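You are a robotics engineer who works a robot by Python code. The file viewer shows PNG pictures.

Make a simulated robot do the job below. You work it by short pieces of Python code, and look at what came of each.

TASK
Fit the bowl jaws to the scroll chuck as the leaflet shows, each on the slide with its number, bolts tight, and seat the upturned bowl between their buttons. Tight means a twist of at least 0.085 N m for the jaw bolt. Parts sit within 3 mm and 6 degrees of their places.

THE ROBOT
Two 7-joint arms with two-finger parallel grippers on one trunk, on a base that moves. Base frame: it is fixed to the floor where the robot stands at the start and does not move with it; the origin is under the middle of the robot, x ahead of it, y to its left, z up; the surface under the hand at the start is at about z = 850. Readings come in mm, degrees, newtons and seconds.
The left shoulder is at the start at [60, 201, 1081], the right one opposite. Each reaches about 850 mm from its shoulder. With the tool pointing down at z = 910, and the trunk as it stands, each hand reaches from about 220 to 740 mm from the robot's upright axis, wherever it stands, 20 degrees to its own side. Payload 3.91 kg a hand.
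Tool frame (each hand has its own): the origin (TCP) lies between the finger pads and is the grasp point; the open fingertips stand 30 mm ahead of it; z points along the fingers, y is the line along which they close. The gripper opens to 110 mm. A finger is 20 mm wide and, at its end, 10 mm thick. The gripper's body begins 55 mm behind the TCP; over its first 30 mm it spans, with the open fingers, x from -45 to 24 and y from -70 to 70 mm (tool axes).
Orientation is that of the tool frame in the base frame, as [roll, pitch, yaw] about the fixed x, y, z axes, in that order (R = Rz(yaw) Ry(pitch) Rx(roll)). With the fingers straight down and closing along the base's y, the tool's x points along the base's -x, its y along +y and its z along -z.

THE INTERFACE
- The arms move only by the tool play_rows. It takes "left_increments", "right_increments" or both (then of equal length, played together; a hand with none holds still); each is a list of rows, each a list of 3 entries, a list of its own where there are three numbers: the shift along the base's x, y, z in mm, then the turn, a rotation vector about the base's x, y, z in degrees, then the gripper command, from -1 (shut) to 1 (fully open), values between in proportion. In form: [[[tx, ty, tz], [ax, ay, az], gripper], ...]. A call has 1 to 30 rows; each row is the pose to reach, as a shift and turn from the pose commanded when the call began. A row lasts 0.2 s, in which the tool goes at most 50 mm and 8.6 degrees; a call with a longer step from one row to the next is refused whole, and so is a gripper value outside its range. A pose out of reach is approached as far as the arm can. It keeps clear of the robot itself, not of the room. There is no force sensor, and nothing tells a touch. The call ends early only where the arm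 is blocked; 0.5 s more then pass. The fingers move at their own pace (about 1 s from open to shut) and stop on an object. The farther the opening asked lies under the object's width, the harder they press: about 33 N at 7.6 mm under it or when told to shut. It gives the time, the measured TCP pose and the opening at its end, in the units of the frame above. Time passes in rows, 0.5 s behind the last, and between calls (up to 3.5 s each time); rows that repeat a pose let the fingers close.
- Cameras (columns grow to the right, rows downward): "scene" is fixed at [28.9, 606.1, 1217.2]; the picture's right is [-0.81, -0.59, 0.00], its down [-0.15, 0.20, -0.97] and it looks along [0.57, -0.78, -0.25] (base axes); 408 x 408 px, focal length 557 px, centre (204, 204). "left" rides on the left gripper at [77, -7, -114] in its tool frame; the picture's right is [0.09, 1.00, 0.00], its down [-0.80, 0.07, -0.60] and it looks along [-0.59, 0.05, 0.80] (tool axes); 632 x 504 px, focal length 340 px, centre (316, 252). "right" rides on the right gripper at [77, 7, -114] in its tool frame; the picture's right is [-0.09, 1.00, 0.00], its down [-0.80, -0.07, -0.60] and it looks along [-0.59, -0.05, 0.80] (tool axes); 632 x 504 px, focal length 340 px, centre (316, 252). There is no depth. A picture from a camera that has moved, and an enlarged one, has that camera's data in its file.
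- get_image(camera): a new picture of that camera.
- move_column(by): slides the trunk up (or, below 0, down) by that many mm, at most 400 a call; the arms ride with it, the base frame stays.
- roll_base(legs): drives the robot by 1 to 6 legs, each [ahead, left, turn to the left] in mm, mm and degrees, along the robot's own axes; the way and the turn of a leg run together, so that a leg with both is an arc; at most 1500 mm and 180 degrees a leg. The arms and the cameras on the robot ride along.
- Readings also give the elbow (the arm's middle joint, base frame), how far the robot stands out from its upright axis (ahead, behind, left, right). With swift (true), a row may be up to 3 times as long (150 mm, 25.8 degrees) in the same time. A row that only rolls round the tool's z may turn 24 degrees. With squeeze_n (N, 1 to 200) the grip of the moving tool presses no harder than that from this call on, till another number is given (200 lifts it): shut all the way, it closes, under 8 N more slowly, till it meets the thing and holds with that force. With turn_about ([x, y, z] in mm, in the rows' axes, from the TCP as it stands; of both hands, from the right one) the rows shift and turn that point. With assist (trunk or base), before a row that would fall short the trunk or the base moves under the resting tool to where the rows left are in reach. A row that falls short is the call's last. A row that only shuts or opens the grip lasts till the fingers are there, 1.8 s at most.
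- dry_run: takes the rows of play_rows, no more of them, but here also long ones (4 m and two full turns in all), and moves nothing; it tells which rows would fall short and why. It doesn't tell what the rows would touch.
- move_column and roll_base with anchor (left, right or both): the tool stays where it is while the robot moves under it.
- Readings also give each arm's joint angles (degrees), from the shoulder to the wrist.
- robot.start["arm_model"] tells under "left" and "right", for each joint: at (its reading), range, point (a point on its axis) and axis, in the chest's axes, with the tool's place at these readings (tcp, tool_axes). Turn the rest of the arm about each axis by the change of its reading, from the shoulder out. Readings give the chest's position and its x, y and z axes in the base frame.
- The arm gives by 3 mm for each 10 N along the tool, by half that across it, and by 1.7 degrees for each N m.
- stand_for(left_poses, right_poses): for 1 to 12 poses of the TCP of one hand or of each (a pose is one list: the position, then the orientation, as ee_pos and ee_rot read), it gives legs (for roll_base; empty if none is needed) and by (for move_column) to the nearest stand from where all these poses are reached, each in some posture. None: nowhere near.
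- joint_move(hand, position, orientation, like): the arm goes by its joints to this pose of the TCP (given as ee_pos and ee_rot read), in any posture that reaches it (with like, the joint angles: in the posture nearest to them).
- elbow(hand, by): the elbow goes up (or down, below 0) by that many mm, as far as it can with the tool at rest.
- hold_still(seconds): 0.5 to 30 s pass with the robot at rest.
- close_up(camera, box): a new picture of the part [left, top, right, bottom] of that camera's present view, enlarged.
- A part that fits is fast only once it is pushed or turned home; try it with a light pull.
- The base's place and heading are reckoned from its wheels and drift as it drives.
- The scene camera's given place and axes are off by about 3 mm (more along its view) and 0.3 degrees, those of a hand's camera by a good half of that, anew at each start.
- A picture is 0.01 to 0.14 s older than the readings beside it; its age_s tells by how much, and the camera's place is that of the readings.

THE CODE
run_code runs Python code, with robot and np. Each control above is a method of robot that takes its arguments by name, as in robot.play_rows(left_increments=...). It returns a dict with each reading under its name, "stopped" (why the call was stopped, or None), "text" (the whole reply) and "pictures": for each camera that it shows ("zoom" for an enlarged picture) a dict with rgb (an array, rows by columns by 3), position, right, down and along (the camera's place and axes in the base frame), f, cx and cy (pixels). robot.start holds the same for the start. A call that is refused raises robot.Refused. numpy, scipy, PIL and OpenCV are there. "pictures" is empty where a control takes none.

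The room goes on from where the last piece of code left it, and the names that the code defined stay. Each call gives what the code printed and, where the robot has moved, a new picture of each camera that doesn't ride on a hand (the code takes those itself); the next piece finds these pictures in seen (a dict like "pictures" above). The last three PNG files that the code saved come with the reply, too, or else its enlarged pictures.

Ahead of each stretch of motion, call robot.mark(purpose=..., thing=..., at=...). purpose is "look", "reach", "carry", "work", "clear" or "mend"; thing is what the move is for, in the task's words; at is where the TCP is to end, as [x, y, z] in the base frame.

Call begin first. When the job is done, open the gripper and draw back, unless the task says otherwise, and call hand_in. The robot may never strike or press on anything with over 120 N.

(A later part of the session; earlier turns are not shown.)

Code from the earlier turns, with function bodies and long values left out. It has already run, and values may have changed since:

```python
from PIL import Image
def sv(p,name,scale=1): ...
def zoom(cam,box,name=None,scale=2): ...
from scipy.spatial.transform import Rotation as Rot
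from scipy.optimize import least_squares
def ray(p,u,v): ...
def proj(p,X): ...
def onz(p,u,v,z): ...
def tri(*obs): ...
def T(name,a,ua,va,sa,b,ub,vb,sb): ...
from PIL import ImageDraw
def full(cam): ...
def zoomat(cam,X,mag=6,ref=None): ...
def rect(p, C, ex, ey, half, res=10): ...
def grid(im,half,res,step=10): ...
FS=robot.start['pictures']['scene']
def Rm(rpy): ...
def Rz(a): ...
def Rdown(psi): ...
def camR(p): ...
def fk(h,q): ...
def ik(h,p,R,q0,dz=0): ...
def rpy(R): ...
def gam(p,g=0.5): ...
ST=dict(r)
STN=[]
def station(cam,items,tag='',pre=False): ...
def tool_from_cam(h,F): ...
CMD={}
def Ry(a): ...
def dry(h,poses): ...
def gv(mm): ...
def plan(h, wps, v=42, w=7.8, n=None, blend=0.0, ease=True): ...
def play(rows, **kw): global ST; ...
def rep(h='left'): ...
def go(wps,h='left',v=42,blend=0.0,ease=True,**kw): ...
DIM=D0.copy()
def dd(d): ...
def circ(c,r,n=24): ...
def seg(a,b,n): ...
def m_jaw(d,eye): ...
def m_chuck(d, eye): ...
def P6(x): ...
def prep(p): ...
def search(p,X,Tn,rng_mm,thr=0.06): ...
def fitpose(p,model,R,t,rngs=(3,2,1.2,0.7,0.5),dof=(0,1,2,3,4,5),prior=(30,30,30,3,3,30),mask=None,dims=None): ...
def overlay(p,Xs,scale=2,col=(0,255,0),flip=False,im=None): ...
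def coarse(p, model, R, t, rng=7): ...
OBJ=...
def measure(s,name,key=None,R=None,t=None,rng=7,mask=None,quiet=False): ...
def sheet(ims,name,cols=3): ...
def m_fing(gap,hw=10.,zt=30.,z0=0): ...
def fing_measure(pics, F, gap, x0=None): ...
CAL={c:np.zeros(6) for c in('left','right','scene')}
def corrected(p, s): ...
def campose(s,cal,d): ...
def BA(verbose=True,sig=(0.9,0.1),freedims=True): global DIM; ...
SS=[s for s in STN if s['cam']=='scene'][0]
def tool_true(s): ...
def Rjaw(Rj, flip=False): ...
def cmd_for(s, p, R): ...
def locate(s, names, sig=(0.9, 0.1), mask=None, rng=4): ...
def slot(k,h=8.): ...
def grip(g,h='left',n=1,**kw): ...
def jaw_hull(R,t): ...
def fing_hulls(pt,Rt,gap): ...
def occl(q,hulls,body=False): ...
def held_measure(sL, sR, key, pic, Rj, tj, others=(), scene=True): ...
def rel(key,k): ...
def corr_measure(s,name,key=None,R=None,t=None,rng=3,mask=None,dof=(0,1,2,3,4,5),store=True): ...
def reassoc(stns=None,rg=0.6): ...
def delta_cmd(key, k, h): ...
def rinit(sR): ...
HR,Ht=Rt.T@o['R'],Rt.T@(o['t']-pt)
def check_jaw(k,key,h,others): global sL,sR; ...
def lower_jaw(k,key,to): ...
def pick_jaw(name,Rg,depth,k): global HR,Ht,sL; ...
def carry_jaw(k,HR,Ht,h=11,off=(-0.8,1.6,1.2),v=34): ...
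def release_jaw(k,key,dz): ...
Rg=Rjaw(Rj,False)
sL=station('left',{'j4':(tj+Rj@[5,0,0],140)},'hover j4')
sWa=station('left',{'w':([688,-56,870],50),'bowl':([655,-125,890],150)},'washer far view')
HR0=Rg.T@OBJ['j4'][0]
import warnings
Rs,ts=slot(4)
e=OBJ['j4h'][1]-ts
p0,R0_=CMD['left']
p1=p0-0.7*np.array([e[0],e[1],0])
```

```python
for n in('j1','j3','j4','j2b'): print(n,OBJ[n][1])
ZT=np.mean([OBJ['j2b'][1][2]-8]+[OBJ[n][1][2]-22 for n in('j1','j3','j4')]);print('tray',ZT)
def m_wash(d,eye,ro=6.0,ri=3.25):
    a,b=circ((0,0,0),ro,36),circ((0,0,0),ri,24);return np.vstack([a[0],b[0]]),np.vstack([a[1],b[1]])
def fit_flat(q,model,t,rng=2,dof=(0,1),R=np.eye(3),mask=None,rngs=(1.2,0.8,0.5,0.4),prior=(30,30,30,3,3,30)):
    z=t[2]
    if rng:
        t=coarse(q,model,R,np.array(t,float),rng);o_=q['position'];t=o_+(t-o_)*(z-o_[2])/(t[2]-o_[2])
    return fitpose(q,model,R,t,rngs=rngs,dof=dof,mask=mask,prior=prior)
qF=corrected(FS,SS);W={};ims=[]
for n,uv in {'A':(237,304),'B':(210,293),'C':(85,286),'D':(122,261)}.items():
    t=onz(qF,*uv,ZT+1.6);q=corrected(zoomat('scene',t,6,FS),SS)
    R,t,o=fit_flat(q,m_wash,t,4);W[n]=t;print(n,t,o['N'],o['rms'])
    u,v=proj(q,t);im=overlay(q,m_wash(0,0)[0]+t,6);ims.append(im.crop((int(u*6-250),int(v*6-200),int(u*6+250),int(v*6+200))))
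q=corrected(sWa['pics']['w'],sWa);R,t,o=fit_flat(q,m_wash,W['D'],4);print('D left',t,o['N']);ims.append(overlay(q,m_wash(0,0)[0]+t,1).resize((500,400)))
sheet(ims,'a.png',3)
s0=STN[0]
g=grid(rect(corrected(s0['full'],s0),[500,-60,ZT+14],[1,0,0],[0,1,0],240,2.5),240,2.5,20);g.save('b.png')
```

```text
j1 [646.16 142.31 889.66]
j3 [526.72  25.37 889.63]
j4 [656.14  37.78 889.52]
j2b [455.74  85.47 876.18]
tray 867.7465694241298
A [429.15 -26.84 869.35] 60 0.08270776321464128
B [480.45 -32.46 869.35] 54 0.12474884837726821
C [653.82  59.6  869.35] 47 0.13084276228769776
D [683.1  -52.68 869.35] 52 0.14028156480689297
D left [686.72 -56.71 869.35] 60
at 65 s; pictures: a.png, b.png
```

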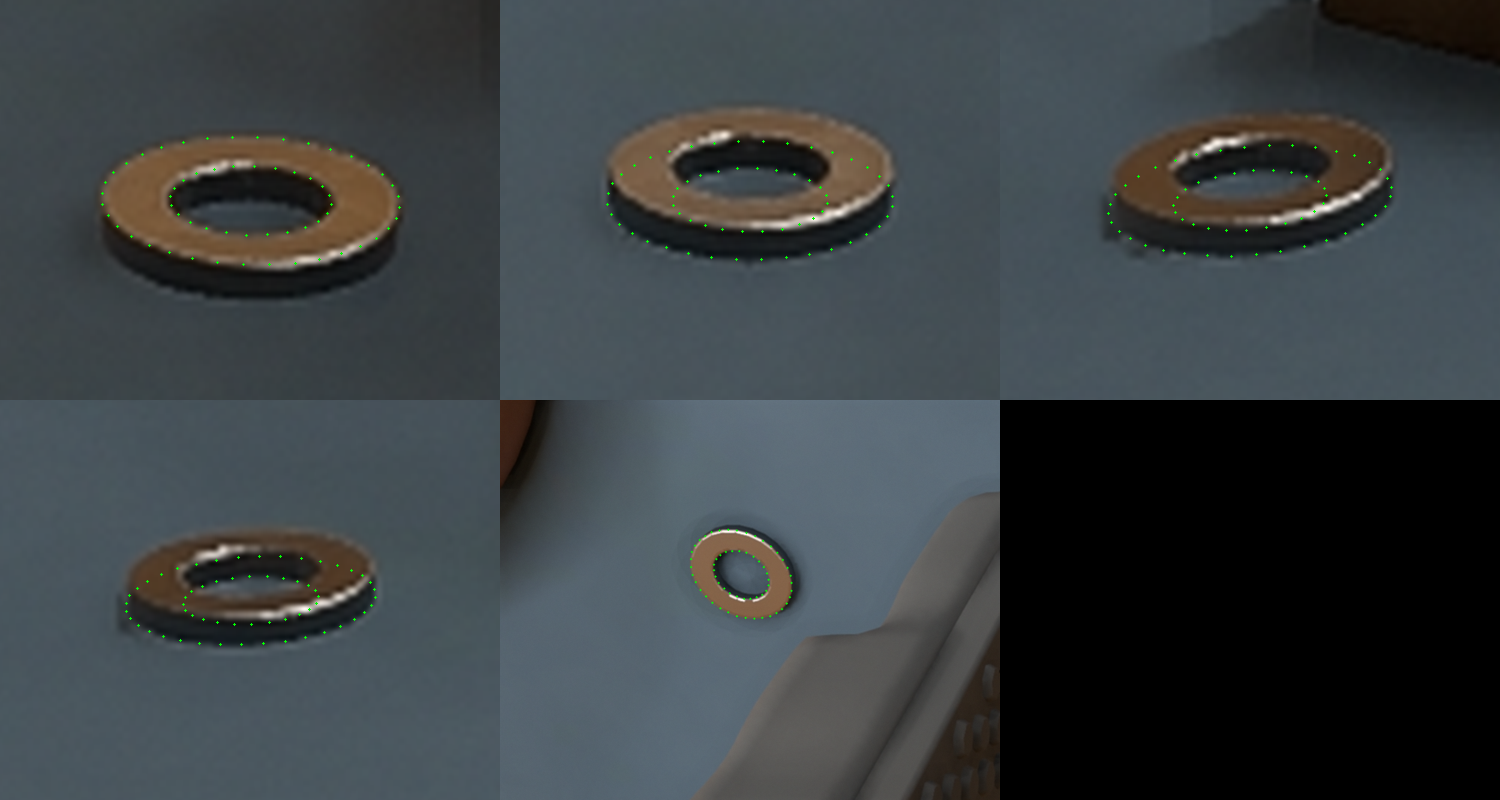

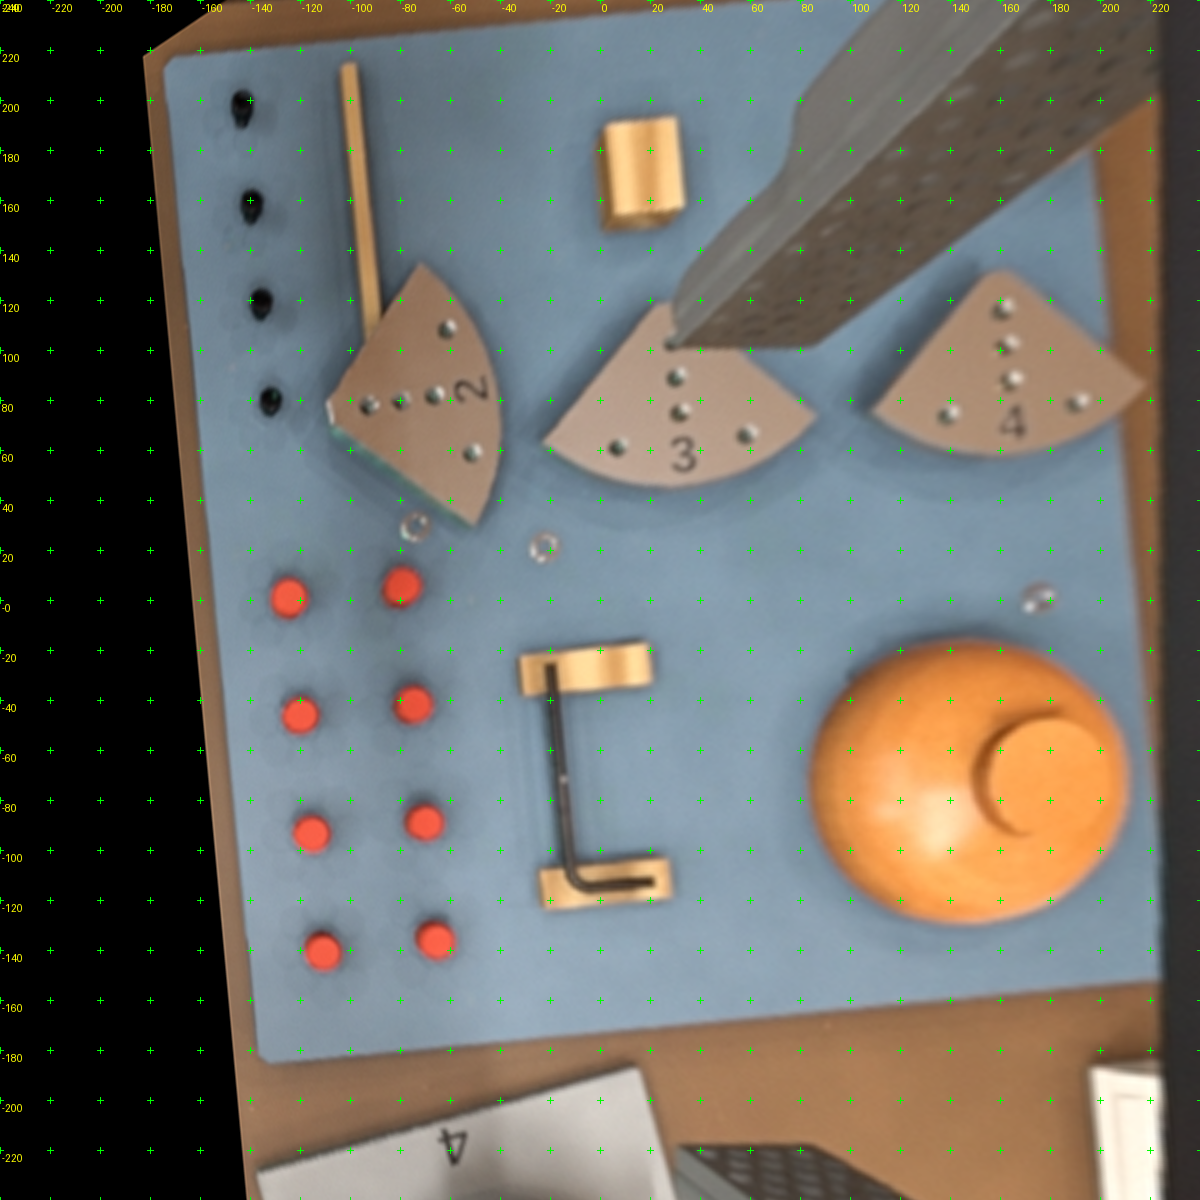

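```python
def m_wash(d,eye,ro=5.95,ri=3.25):
    a,b=circ((0,0,0),ro,36),circ((0,0,0),ri,24);X=[a[0],b[0]];Tn=[a[1],b[1]]
    if eye is not None and np.hypot(*eye[:2])>0.35*eye[2]:
        e=np.r_[eye[:2],0]/np.hypot(*eye[:2]);k=a[0]@e>2;X.append(a[0][k]-[0,0,1.6]);Tn.append(a[1][k]);k=b[0]@e<-1.5;X.append(b[0][k]-[0,0,1.6]);Tn.append(b[1][k])
    return np.vstack(X),np.vstack(Tn)
for n in W:
    t=W[n]+(0 if n=='A' else np.array([3,-3.5,0]));q=corrected(zoomat('scene',t,6,FS),SS);R,t,o=fit_flat(q,m_wash,t,2);W[n]=t;print(n,t,o['N'],o['tot'],round(o['rms'],3))
OFF=np.array([-1.3,1.5,1.1])
def st_left(items,tag):
    s=station('left',items,tag);STN.pop()
    s['T']=tool_from_cam('left',s['full'])
    p=0.5*(s['cmd'][0]+OFF)+0.3*s['T'][0]+0.2*np.array(ST['left_ee_pos']);s['d']=np.r_[p-s['T'][0],0,0,0];return s
def crop(q,X,half,size=500,pts=None,flip=False):
    u,v=proj(q,X);r=half*q['f']/((np.array(X)-q['position'])@q['along']);k=size/(2*r)
    im=Image.fromarray(np.asarray(q['rgb']).astype('uint8')).transform((size,size),Image.EXTENT,(u-r,v-r,u+r,v+r),Image.BICUBIC)
    if pts is not None:
        d=ImageDraw.Draw(im)
        for a,b in (proj(q,pts)-[u-r,v-r])*k: d.ellipse([a-1,b-1,a+1,b+1],fill=(0,255,0))
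    return im.rotate(180) if flip else im
PSI=-90;Rw=Rdown(PSI)
def goto_washer(n,dy=0,up=30):
    p0,R0_=CMD['left'];ph=np.r_[W[n][:2]+[0,dy],ZT+30+10]-OFF
    robot.mark(purpose='reach',thing='washer',at=(ph+OFF-[0,0,10]).tolist())
    go([(p0+[0,0,up],R0_,None,16),(ph+[0,0,75],Rw,gv(22)),(ph+[0,0,8],Rw,None,24),(ph,Rw,None,8)],blend=0.8)
    return see_washer(n)
def see_washer(n):
    global sL
    sL=st_left({'w':(W[n],45)},'washer '+n);q=corrected(sL['pics']['w'],sL);pt,Rt=tool_true(sL)
    R,t,o=fit_flat(q,m_wash,W[n],3,mask=occl(q,fing_hulls(pt,Rt,ST['left_finger_gap'])));print('washer seen at',t,o['N'],o['tot'],round(o['rms'],3),'scene said',W[n],'tool',pt)
    qs=corrected(zoomat('scene',W[n]+[0,0,5],6,FS),SS)
    sheet([crop(q,t,22,600,m_wash(0,None)[0]+t),crop(qs,W[n]+[0,0,5],25,600,np.vstack([m_wash(0,None)[0]+W[n],m_fing(ST['left_finger_gap']+1.4,9.65)[0]@Rt.T+pt]))],'a.png',2)
    return t
tw=goto_washer('B')
```

```text
A [429.2  -26.89 869.35] 83 83 0.086
B [482.36 -35.24 869.35] 82 82 0.085
C [656.27  57.12 869.35] 74 82 0.113
D [685.56 -55.36 869.35] 74 83 0.151
left t 68.6 cmd [483.66 -36.74 906.65] cam-tcp [-0.45  2.76  2.08] rot [0.04 0.15 0.23] read [-1.16  3.74  1.75] gap 22.7 q [-6.7, 37.3, 3.4, 108.2, -33.0, 43.1, -54.4] trunk [-525.0, 65.0]
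washer seen at [482.42 -35.06 869.35] 66 82 0.182 scene said [482.36 -35.24 869.35] tool [482.64 -34.42 908.17]
at 69 s; pictures: scene, a.png
```

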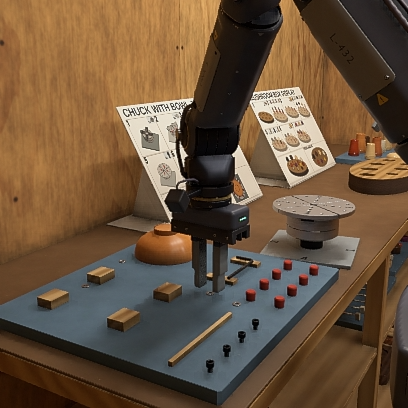

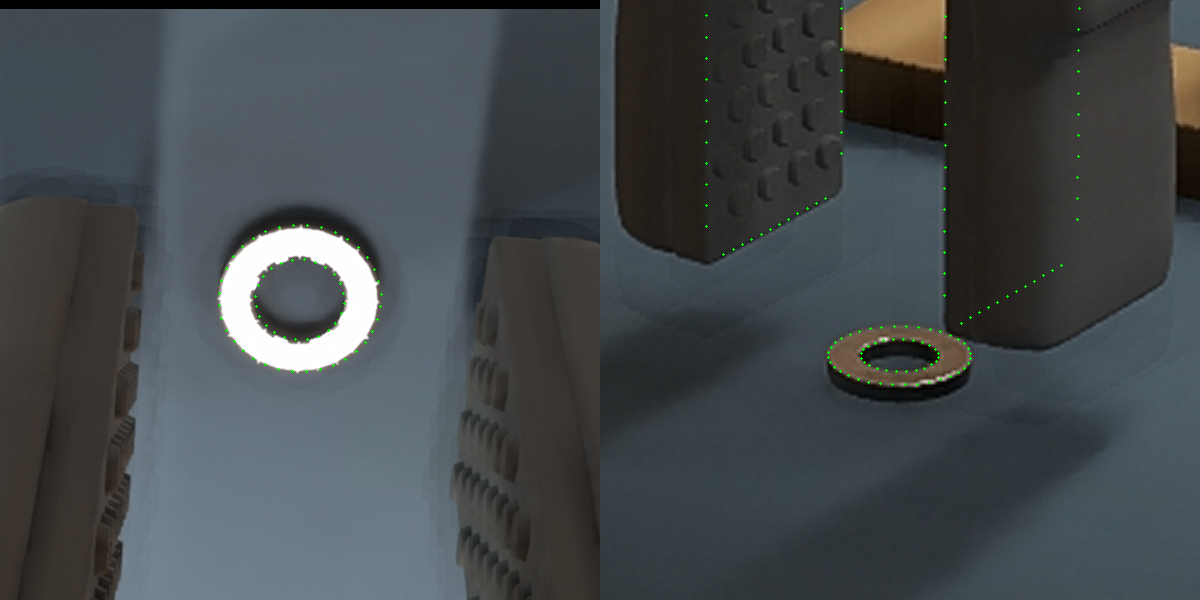

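```python
def pick_washer(tw,dy=0,over=0.6):
    global sL,WH
    pt,Rt=tool_true(sL);p0,R0_=CMD['left'];p1=p0+np.r_[tw[:2]+[0,dy]-pt[:2],0];dz=pt[2]-30-ZT+over
    go([(p1-[0,0,dz*0.5],R0_,None,5),(p1-[0,0,dz],R0_,None,3)])
    grip(-1,squeeze_n=14)
    assert 9<ST['left_finger_gap']<13.5
    robot.mark(purpose='carry',thing='washer',at=(OBJ['chuck'][1]+[0,0,38]).tolist())
    go([(p1-[0,0,dz-14],R0_,None,8)])
    return washer_in_hand()
def washer_in_hand(x0=0):
    global sL,WH
    F=full('left');pt,Rt=tool_from_cam('left',F);sL=st_left({'w':(pt+Rt@[0,0,28],40)},'washer in hand');q=corrected(sL['pics']['w'],sL);pt,Rt=tool_true(sL)
    Rr=Rt@np.diag([-1.,1,-1]);t=pt+Rt@[x0,0,28.4]
    R,t,o=fit_flat(q,m_wash,t,4,R=Rr,mask=occl(q,fing_hulls(pt,Rt,ST['left_finger_gap']+2)));WH=Rt.T@(t-pt);print('washer in hand',WH,o['N'],o['tot'],round(o['rms'],3),'gap',ST['left_finger_gap'])
    qs=corrected(zoomat('scene',t,6,FS),SS)
    sheet([crop(q,t,15,600,m_wash(0,None)[0]@R.T+t),crop(qs,t,22,600,m_wash(0,None)[0]@R.T+t)],'a.png',2)
pick_washer(tw)
```

```text
left t 69.7 cmd [483.44 -37.39 895.62] cam-tcp [-1.31  2.73  1.98] rot [0.06 0.12 0.19] read [-1.04  1.19  2.58] gap 22.4 q [-6.8, 38.6, 2.8, 108.5, -33.8, 41.4, -53.6] trunk [-525.0, 65.0]
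gap 10.6 t 71.0
left t 72.2 cmd [483.44 -37.39 909.62] cam-tcp [-1.28  1.85  1.82] rot [0.12 0.03 0.23] read [-0.84  2.49  1.78] gap 10.6 q [-7.0, 36.9, 3.5, 108.3, -32.9, 43.5, -54.2] trunk [-525.0, 65.0]
washer in hand [ 3.54 -0.11 28.41] 59 82 0.165 gap 10.6
at 72 s; pictures: scene, a.png
```

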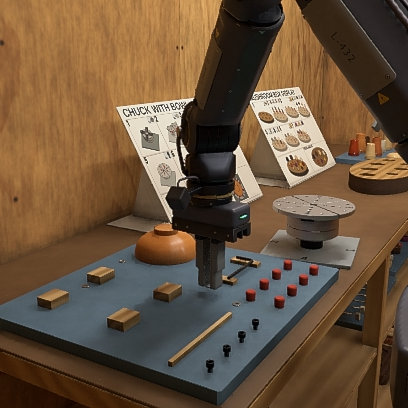

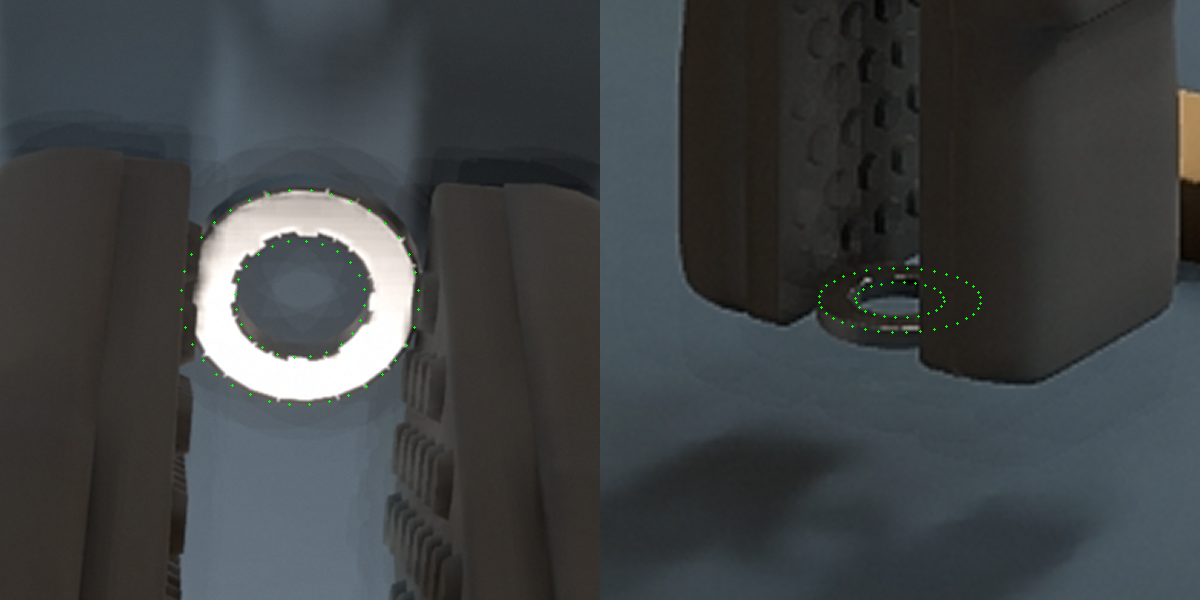

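```python
def fit_rings(q,t,R,radii,rngs=(0.7,0.5,0.35,0.3),mask=None,n=48):
    t0=np.array(t,float);x=np.r_[0,0,radii];radii=np.array(radii,float)
    def mod(y):
        cs=[circ((y[0],y[1],0),r,n) for r in y[2:]];return np.vstack([c[0] for c in cs])@R.T+t0,np.vstack([c[1] for c in cs])@R.T
    for rg in rngs:
        X,Tn=mod(x);m,nn,sc,ok,b=search(q,X,Tn,rg)
        if mask is not None: ok&=mask(X,X)
        s=least_squares(lambda y:np.r_[((proj(q,mod(y)[0][ok])-m[ok])*nn[ok]).sum(1)/sc[ok],0.3*(y[2:]-radii)/0.3,0.01*y[:2]],x,loss='cauchy',f_scale=rg/3);x=s.x
    return t0+R@[x[0],x[1],0],x[2:],mod(x)[0],float(np.median(np.abs(s.fun[:ok.sum()])))
JF=['j1f','j2f','j3f','j4f']
def at_chuck(tag,extra={},hulls=[],gap=None):
    # left picture of the plate, hand located from the four jaws
    s=st_left(dict({n:(OBJ['chuck'][1]+[0,0,8],175) for n in JF[:1]},**extra),tag)
    for n in JF: s['pics'][n]=s['pics'][JF[0]]
    pt,Rt=tool_true(s);q=corrected(s['pics'][JF[0]],s);hs=fing_hulls(pt,Rt,gap or ST['left_finger_gap'])+list(hulls);mask=occl(q,hs,True)
    def allm(d,eye):
        X,Tn=m_jaw(d,None);return np.vstack([X@OBJ[n][0].T+OBJ[n][1]-OBJ['chuck'][1] for n in JF]),np.vstack([Tn@OBJ[n][0].T for n in JF])
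    c=OBJ['chuck'][1];R,t,o=fitpose(q,allm,np.eye(3),c,rngs=(2,1.4,1,0.7,0.5),mask=mask,prior=(3,3,3,.15,.15,.3))
    # the plate seems at (R,t): move the camera by the inverse
    Rn=R.T@Rt;pn=c+R.T@(pt-t);s['d']=np.r_[pn-s['T'][0],Rot.from_matrix(Rn@s['T'][1].T).as_rotvec(degrees=True)]
    print('at',tag,'N',o['N'],'rms',round(o['rms'],3),'true',pn,'true-cmd',pn-s['cmd'][0],Rot.from_matrix(Rn@s['cmd'][1].T).as_rotvec(degrees=True))
    return s
def obs_pic(X,size=40):
    # picture of the right camera, located from the jaws
    s=station('right',{'all':(OBJ['chuck'][1]+[0,0,8],150),'z':(X,size)},'obs');STN.pop();rinit(s)
    return corrected(s['pics']['z'],s)
ZJ=np.mean([OBJ[n][1][2] for n in JF]);print(ZJ)
def hole(k): return np.r_[(0.6*OBJ['j%df'%k][1]+0.4*slot(k)[1])[:2],ZJ]
def carry_washer(k,h=6,off=(-1.2,1.7,0.9)):
    p=hole(k)+[0,0,30]-Rw@[WH[0],0,0]-np.array(off);p0,R0_=CMD['left']
    mid=p0+0.3*(p-p0);mid[2]=p[2]+25
    go([(mid,Rw),(p+[0,0,h+22],Rw),(p+[0,0,h+5],Rw,None,12),(p+[0,0,h],Rw,None,5)],blend=0.8,v=36)
    return see_held_washer(k)
def see_held_washer(k):
    global sL,WH
    H=hole(k);F=full('left');pt,Rt=tool_from_cam('left',F)
    sL=at_chuck('washer over %d'%k,{'w':(pt+Rt@[0,0,29],40)});pt,Rt=tool_true(sL);q=corrected(sL['pics']['w'],sL)
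    Rr=Rt@np.diag([-1.,1,-1]);t=pt+Rt@[WH[0],0,28.4]
    m=lambda d,eye:m_wash(0,None,5.6,3.45)
    t=fit_flat(q,m,t,2,R=Rr)[1]
    t,rad,X,med=fit_rings(q,t,Rr,[5.6,3.45]);WH=Rt.T@(t-pt);print('in hand',WH,rad,round(med,3),'gap',ST['left_finger_gap'],'washer-hole',t-H-[0,0,1.6])
    qs=corrected(zoomat('scene',t,6,FS),SS);qr=obs_pic(t);Xh=circ(H,3.7)[0]
    sheet([crop(q,t,15,520,np.vstack([X,Xh])),crop(qs,t,20,520,np.vstack([X,Xh])),crop(qr,t,20,520,np.vstack([X,Xh]),True)],'a.png',3)
    return t
tw=carry_washer(4)
```

```text
941.3820473643808
left t 75.2 cmd [ 459.3  -328.23  976.48] cam-tcp [-0.57  2.2   0.83] rot [ 0.21 -0.01  0.3 ] read [-1.6   1.33  1.52] gap 10.6 q [-38.8, 55.7, 11.4, 78.6, -25.8, 64.1, -28.3] trunk [-525.0, 65.0]
at washer over 4 N 362 rms 0.158 true [ 458.29 -326.37  976.91] true-cmd [-1.01  1.87  0.43] [ 0.23 -0.01  0.25]
in hand [ 3.7  -0.01 28.4 ] [5.79 3.46] 0.084 gap 10.6 washer-hole [0.16 0.45 5.55]
at 75 s; pictures: scene, a.png
```

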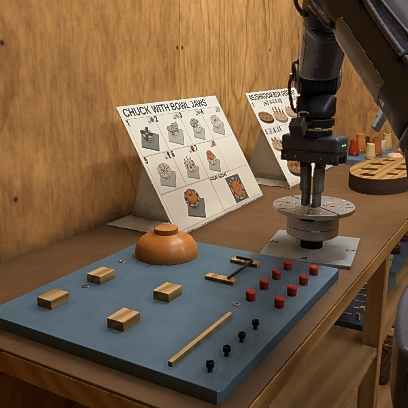

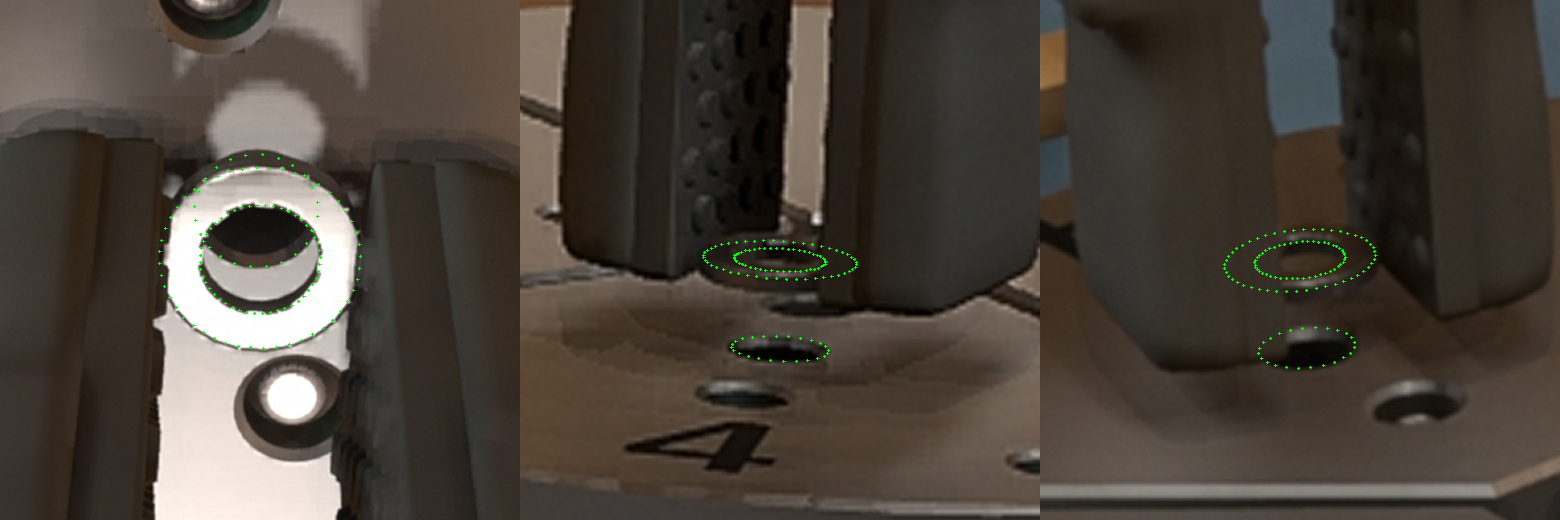

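```python
def lower_washer(k,t,gain=0.8,over=0.3):
    e=t-hole(k)-[0,0,1.6];p0,R0_=CMD['left'];p1=p0-gain*np.r_[e[:2],0]
    go([(p1-[0,0,2],R0_,None,2.5),(p1-[0,0,e[2]+over],R0_,None,2)])
    return see_held_washer(k)
tw=lower_washer(4,tw)
```

```text
left t 76.3 cmd [ 459.17 -328.59  970.64] cam-tcp [-1.19  1.56  1.93] rot [0.16 0.12 0.31] read [-1.37  2.19  2.06] gap 10.6 q [-38.8, 56.1, 11.2, 78.8, -26.0, 63.4, -28.2] trunk [-525.0, 65.0]
at washer over 4 N 351 rms 0.159 true [ 458.03 -327.12  971.53] true-cmd [-1.13  1.47  0.89] [ 0.18 -0.03  0.21]
in hand [ 3.7  -0.01 28.4 ] [5.78 3.41] 0.071 gap 10.6 washer-hole [-0.07 -0.33  0.16]
at 76 s; pictures: scene, a.png
```

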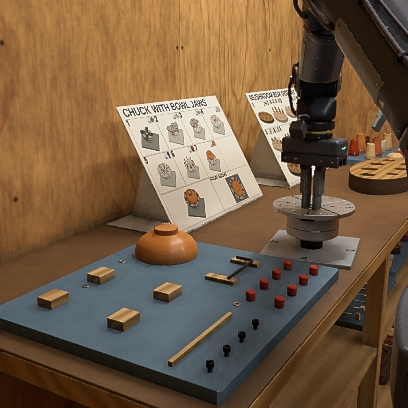

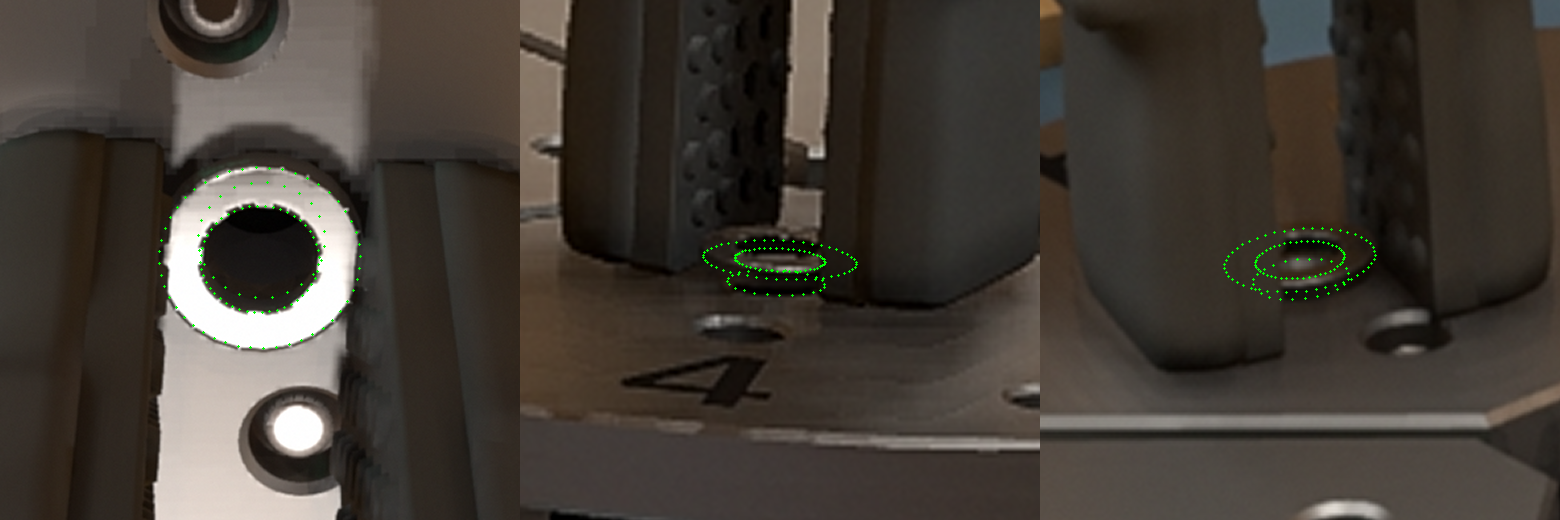

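```python
WP={}
def washer_on(k,s,name='w'):
    q=corrected(s['pics'][name],s);t=hole(k)+[0,0,1.6];m=lambda d,eye:m_wash(0,None,5.7,3.45)
    t=fit_flat(q,m,t,2)[1];t,rad,X,med=fit_rings(q,t,np.eye(3),[5.7,3.45]);print('washer',k,'off hole',t-hole(k),rad,round(med,3));WP[k]=t
    return crop(q,t,18,520,X)
def release_washer(k):
    robot.mark(purpose='clear',thing='washer',at=(CMD['left'][0]+[0,0,25]).tolist())
    grip(gv(19))
    s=at_chuck('released %d'%k,{'w':(hole(k),40)});im=washer_on(k,s);im.save('b.png')
    return np.hypot(*(WP[k]-hole(k))[:2])
if release_washer(4)<0.7: tw=goto_washer('A',up=22)
```

```text
gap 18.6 t 77.1
at released 4 N 359 rms 0.161 true [ 458.28 -326.94  971.31] true-cmd [-0.89  1.66  0.67] [0.19 0.06 0.21]
washer 4 off hole [0.26 0.11 1.6 ] [5.73 3.44] 0.058
left t 80.5 cmd [430.5  -28.39 906.65] cam-tcp [-1.71  3.39  2.48] rot [-0.11  0.19  0.12] read [-1.8   1.99  2.85] gap 21.6 q [-7.7, 31.4, 2.1, 119.7, -35.2, 37.8, -50.7] trunk [-525.0, 65.0]
washer seen at [428.71 -27.39 869.35] 66 82 0.177 scene said [429.2  -26.89 869.35] tool [428.98 -26.22 908.51]
at 80 s; pictures: scene, b.png, a.png
```

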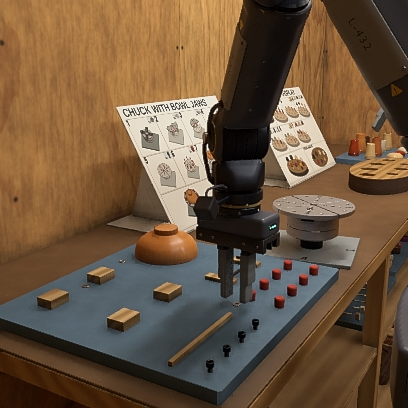

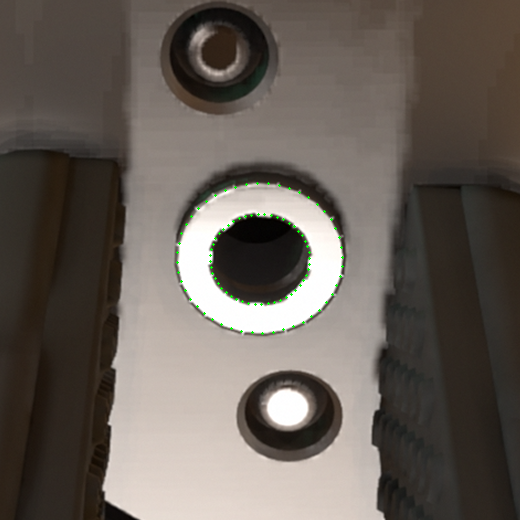

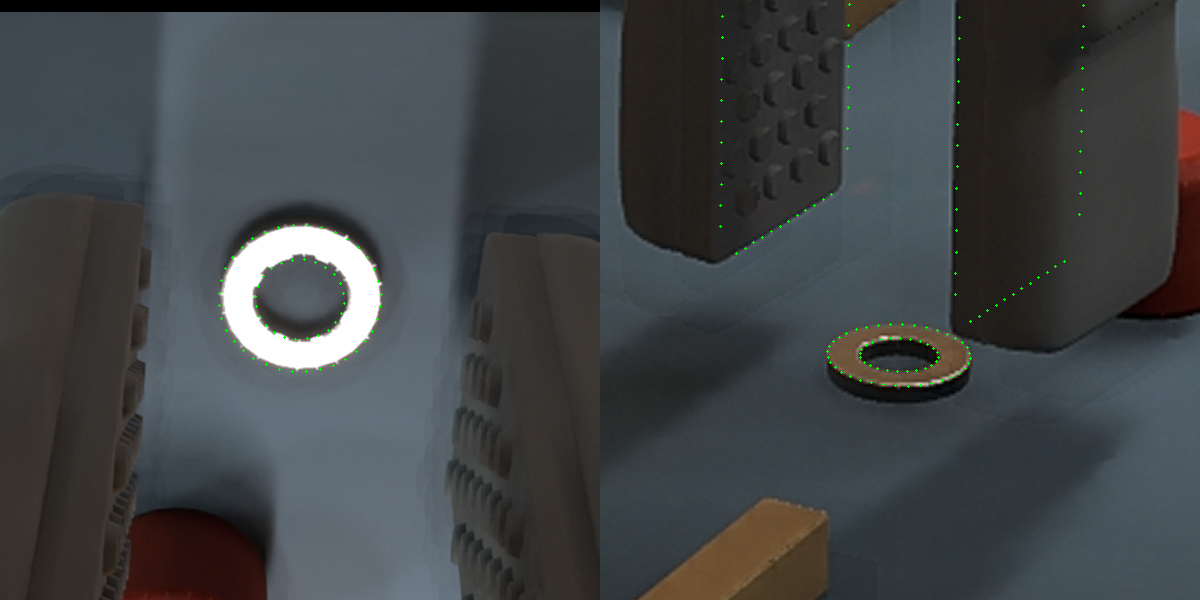

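```python
pick_washer(tw,over=0.5)
Image.open('a.png').save('b.png')
assert abs(WH[0])<6
tw=carry_washer(1)
```

```text
left t 81.5 cmd [430.24 -29.55 895.38] cam-tcp [-2.02  2.45  2.4 ] rot [-0.06  0.04  0.22] read [-1.24  1.45  3.02] gap 21.8 q [-8.0, 33.1, 1.3, 119.8, -36.3, 35.9, -49.6] trunk [-525.0, 65.0]
gap 10.6 t 82.7
left t 84.4 cmd [430.24 -29.55 909.38] cam-tcp [-0.81  2.25  0.02] rot [-0.01  0.06  0.18] read [-1.74  2.95  0.62] gap 10.6 q [-8.1, 31.2, 2.2, 119.6, -35.2, 38.2, -50.3] trunk [-525.0, 65.0]
washer in hand [-0.09 -0.11 28.4 ] 63 82 0.168 gap 10.6
left t 87.9 cmd [ 434.13 -369.08  976.48] cam-tcp [-1.38  0.64  0.26] rot [ 0.12 -0.04  0.21] read [-2.43  0.48  0.52] gap 10.6 q [-43.5, 59.0, 12.4, 75.2, -25.5, 65.2, -23.9] trunk [-525.0, 65.0]
at washer over 1 N 515 rms 0.154 true [ 432.64 -368.04  976.16] true-cmd [-1.49  1.03 -0.33] [0.12 0.08 0.07]
in hand [ 0.06 -0.02 28.4 ] [5.74 3.43] 0.057 gap 10.6 washer-hole [-0.35 -0.46  4.77]
at 88 s; pictures: scene, b.png, a.png
```

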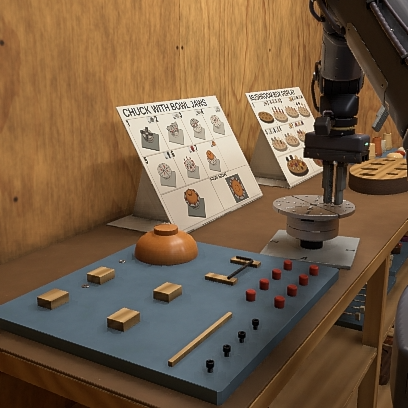

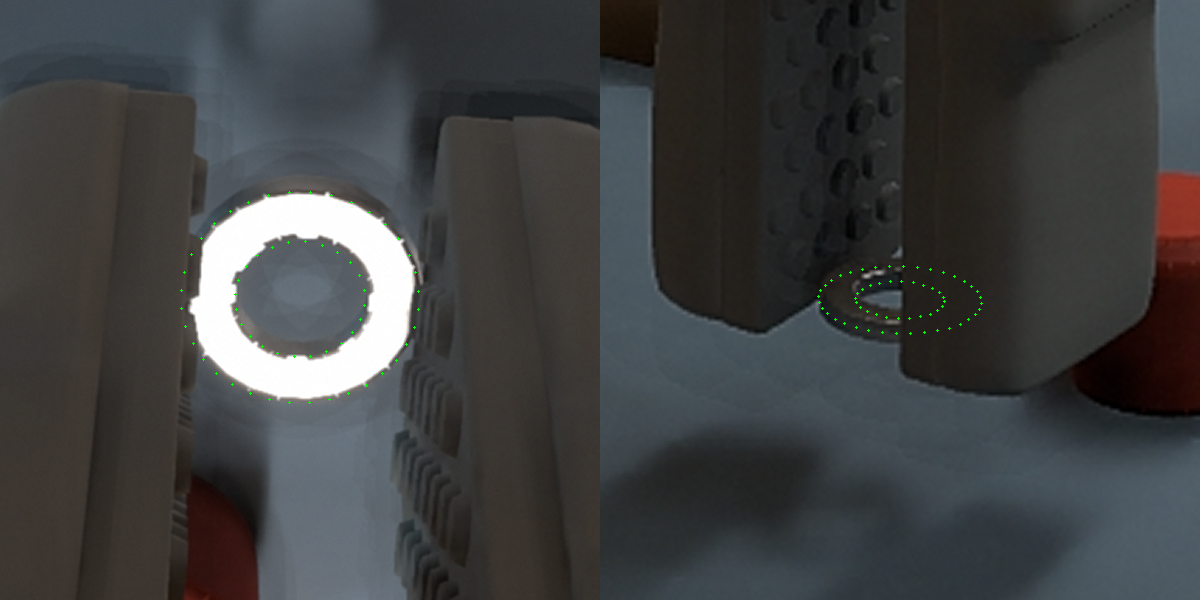

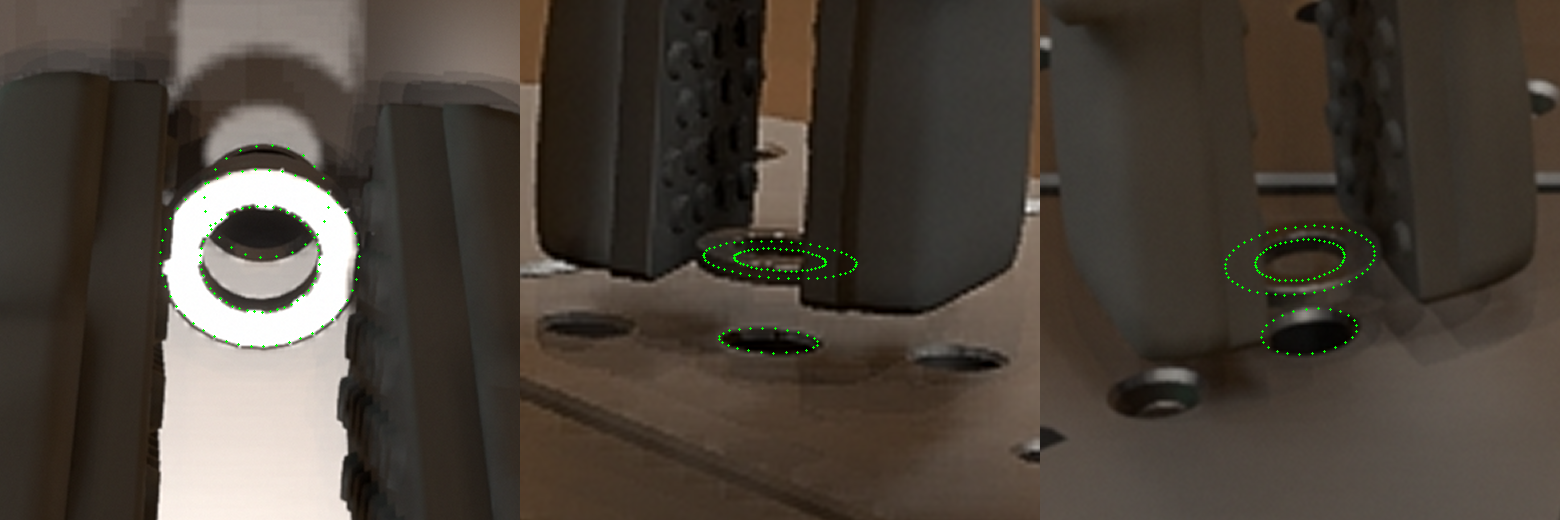

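```python
def place_washer(k,t,gain=0.7):
    pt,Rt=tool_true(sL);cam=corrected(sL['full'],sL)['position'];t=t+(cam-t)*0.7/(cam[2]-t[2])
    e=t-hole(k);dz=pt[2]-30-ZJ;p0,R0_=CMD['left'];p1=p0-gain*np.r_[e[:2],0];print('error',e[:2],'dz',dz)
    go([(p1-[0,0,2],R0_,None,2.5),(p1-[0,0,dz+0.4],R0_,None,2)])
    t=see_held_washer(k);cam=corrected(sL['full'],sL)['position'];t=t+(cam-t)*0.7/(cam[2]-t[2]);e=t-hole(k);print('error',e)
    if np.hypot(*e[:2])>0.6: return 9
    return release_washer(k)
print(place_washer(1,tw))
```

```text
error [-0.38 -0.09] dz 4.774888541524206
left t 89.0 cmd [ 434.4  -369.02  971.31] cam-tcp [-1.3   2.33 -0.26] rot [0.04 0.01 0.24] read [-1.1   0.52  0.69] gap 10.6 q [-43.4, 59.4, 12.3, 75.2, -25.6, 64.7, -23.9] trunk [-525.0, 65.0]
at washer over 1 N 502 rms 0.158 true [ 434.04 -367.94  971.52] true-cmd [-0.36  1.08  0.22] [0.08 0.09 0.08]
in hand [ 0.05  0.01 28.4 ] [5.74 3.39] 0.063 gap 10.6 washer-hole [ 1.07 -0.38  0.14]
error [ 1.04 -0.    2.44]
9
at 89 s; pictures: scene, a.png
```

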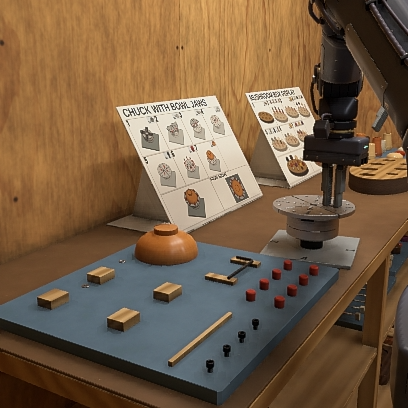

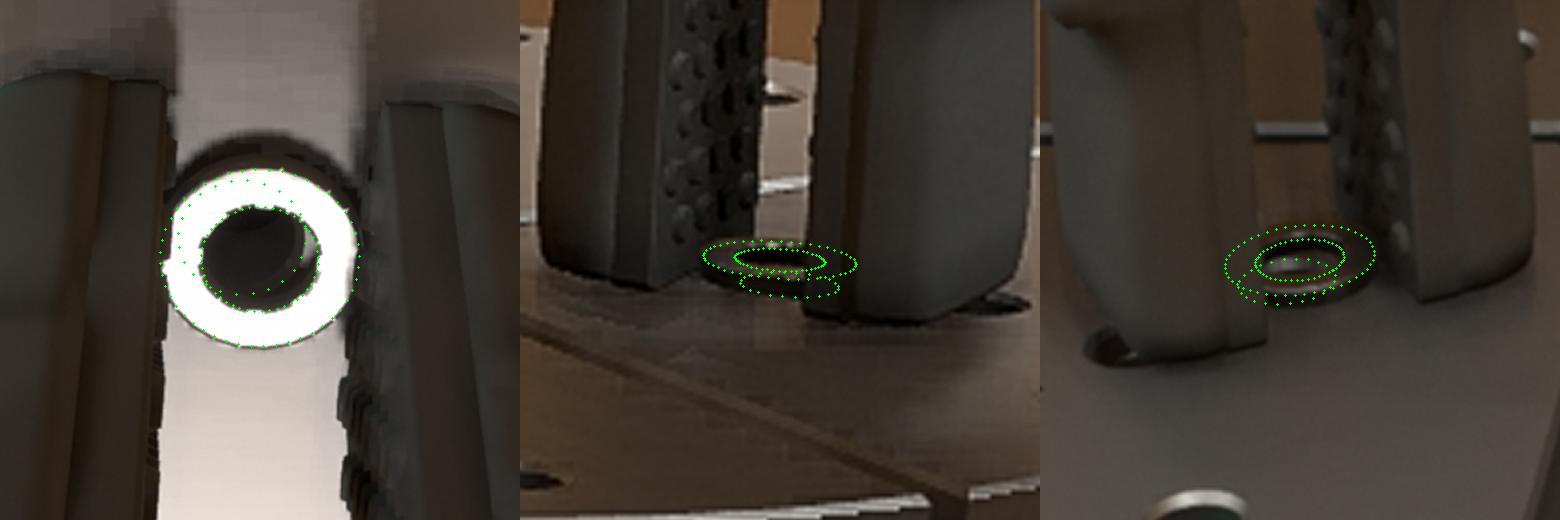

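```python
p0,R0_=CMD['left'];play({'left':[(p0+[-0.75,0.15,0],R0_,-1)]})
tw=see_held_washer(1)
```

```text
at washer over 1 N 501 rms 0.154 true [ 432.81 -368.06  971.83] true-cmd [-0.84  0.8   0.52] [0.07 0.05 0.07]
in hand [ 0.05 -0.   28.4 ] [5.74 3.38] 0.058 gap 10.6 washer-hole [-0.15 -0.51  0.44]
at 89 s; pictures: scene, a.png
```

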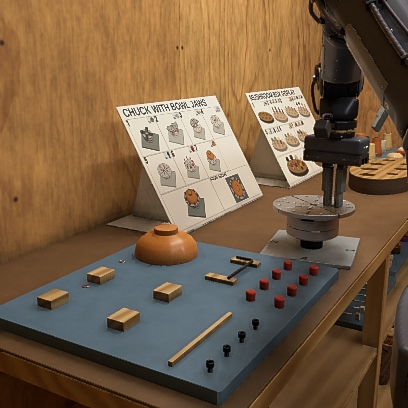

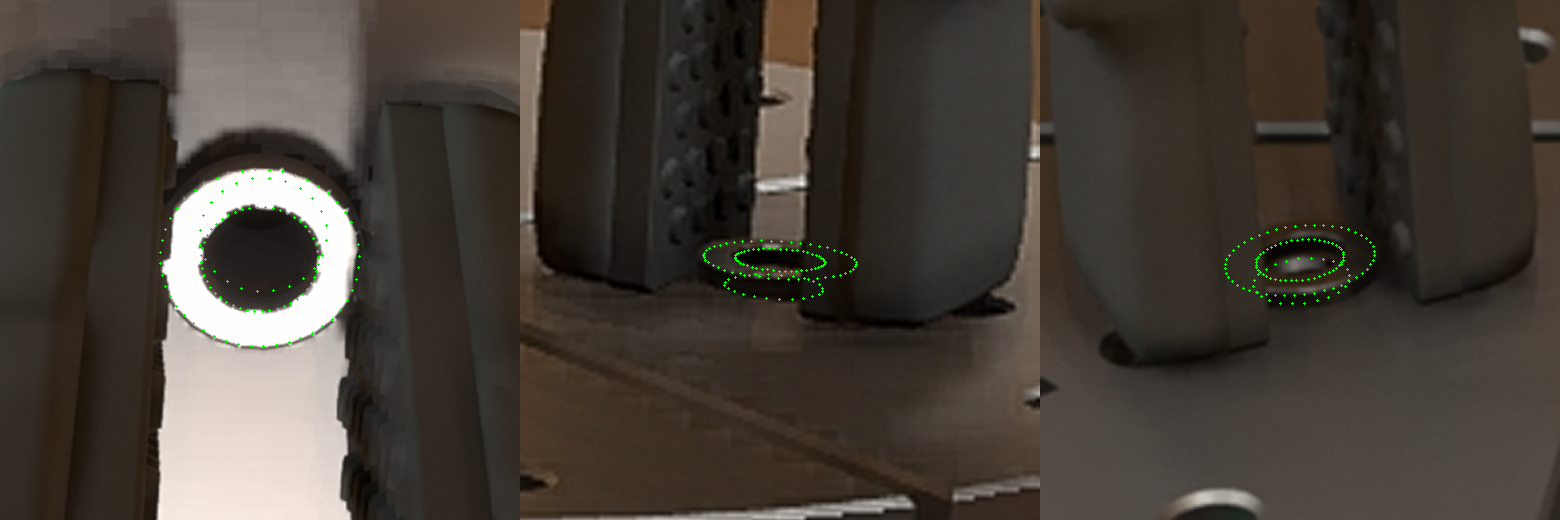

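```python
e=release_washer(1)
if e<0.7: tw=goto_washer('D',dy=0,up=25)
```

```text
gap 18.5 t 90.1
at released 1 N 492 rms 0.154 true [ 432.9  -367.83  971.57] true-cmd [-0.75  1.03  0.27] [0.15 0.15 0.08]
washer 1 off hole [-0.41  0.02  1.6 ] [5.73 3.39] 0.047
left t 94.5 cmd [686.86 -56.86 906.65] cam-tcp [-2.27  0.76  0.78] rot [ 0.44 -0.07  0.19] read [0.64 1.96 0.05] gap 21.5 q [-5.0, 64.9, 7.6, 51.9, -29.1, 69.2, -69.6] trunk [-525.0, 65.0]
washer seen at [686.61 -55.99 869.35] 72 82 0.173 scene said [685.56 -55.36 869.35] tool [685.66 -55.49 907.44]
at 94 s; pictures: scene, b.png, a.png
```

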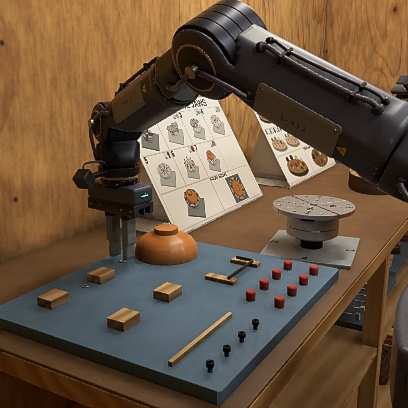

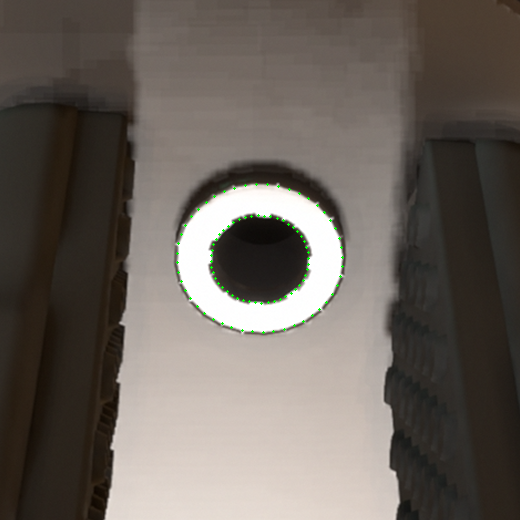

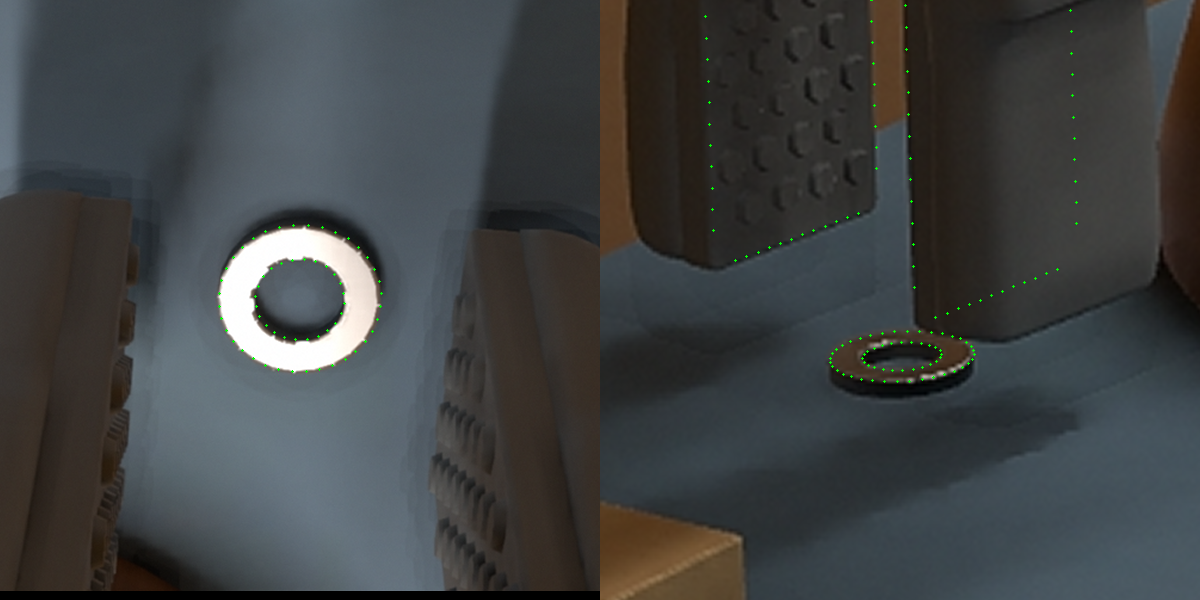

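```python
def carry_washer(k,h=5,off=(-1.0,1.4,0.6),rise=0):
    p=hole(k)+[0,0,30]-Rw@[WH[0],0,0]-np.array(off);p0,R0_=CMD['left']
    mid=p0+0.3*(p-p0);mid[2]=p[2]+25
    go(([(p0+[0,0,rise],Rw,None,25)] if rise else [])+[(mid,Rw),(p+[0,0,h+22],Rw),(p+[0,0,h+5],Rw,None,12),(p+[0,0,h],Rw,None,5)],blend=0.8,v=36)
    return see_held_washer(k)
pick_washer(tw,over=0.7)
Image.open('a.png').save('b.png')
assert abs(WH[0])<6
tw=carry_washer(3,rise=55)
```

```text
left t 95.8 cmd [687.81 -57.36 896.25] cam-tcp [-1.54  2.11  1.94] rot [ 0.31 -0.04  0.22] read [-1.41  1.96  2.25] gap 21.5 q [-4.7, 65.8, 7.5, 51.9, -29.2, 68.2, -69.6] trunk [-525.0, 65.0]
gap 10.7 t 97.0
left t 98.2 cmd [687.81 -57.36 910.25] cam-tcp [-1.98  2.64  0.85] rot [ 0.23 -0.09  0.18] read [-1.51  2.16  1.05] gap 10.7 q [-5.1, 64.7, 7.7, 51.5, -28.9, 69.7, -69.8] trunk [-525.0, 65.0]
washer in hand [-0.77 -0.17 28.4 ] 68 82 0.156 gap 10.7
left t 101.7 cmd [ 503.27 -348.7   975.78] cam-tcp [-0.72  0.66  1.73] rot [ 0.21 -0.02  0.23] read [-0.37  0.4   1.02] gap 10.7 q [-38.5, 62.6, 10.5, 64.8, -25.3, 69.9, -33.1] trunk [-525.0, 65.0]
at washer over 3 N 426 rms 0.15 true [ 503.04 -347.81  976.38] true-cmd [-0.23  0.89  0.6 ] [ 0.37 -0.05  0.14]
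in hand [-0.64 -0.05 28.4 ] [5.75 3.48] 0.061 gap 10.7 washer-hole [ 0.74 -0.2   4.99]
at 102 s; pictures: scene, b.png, a.png
```

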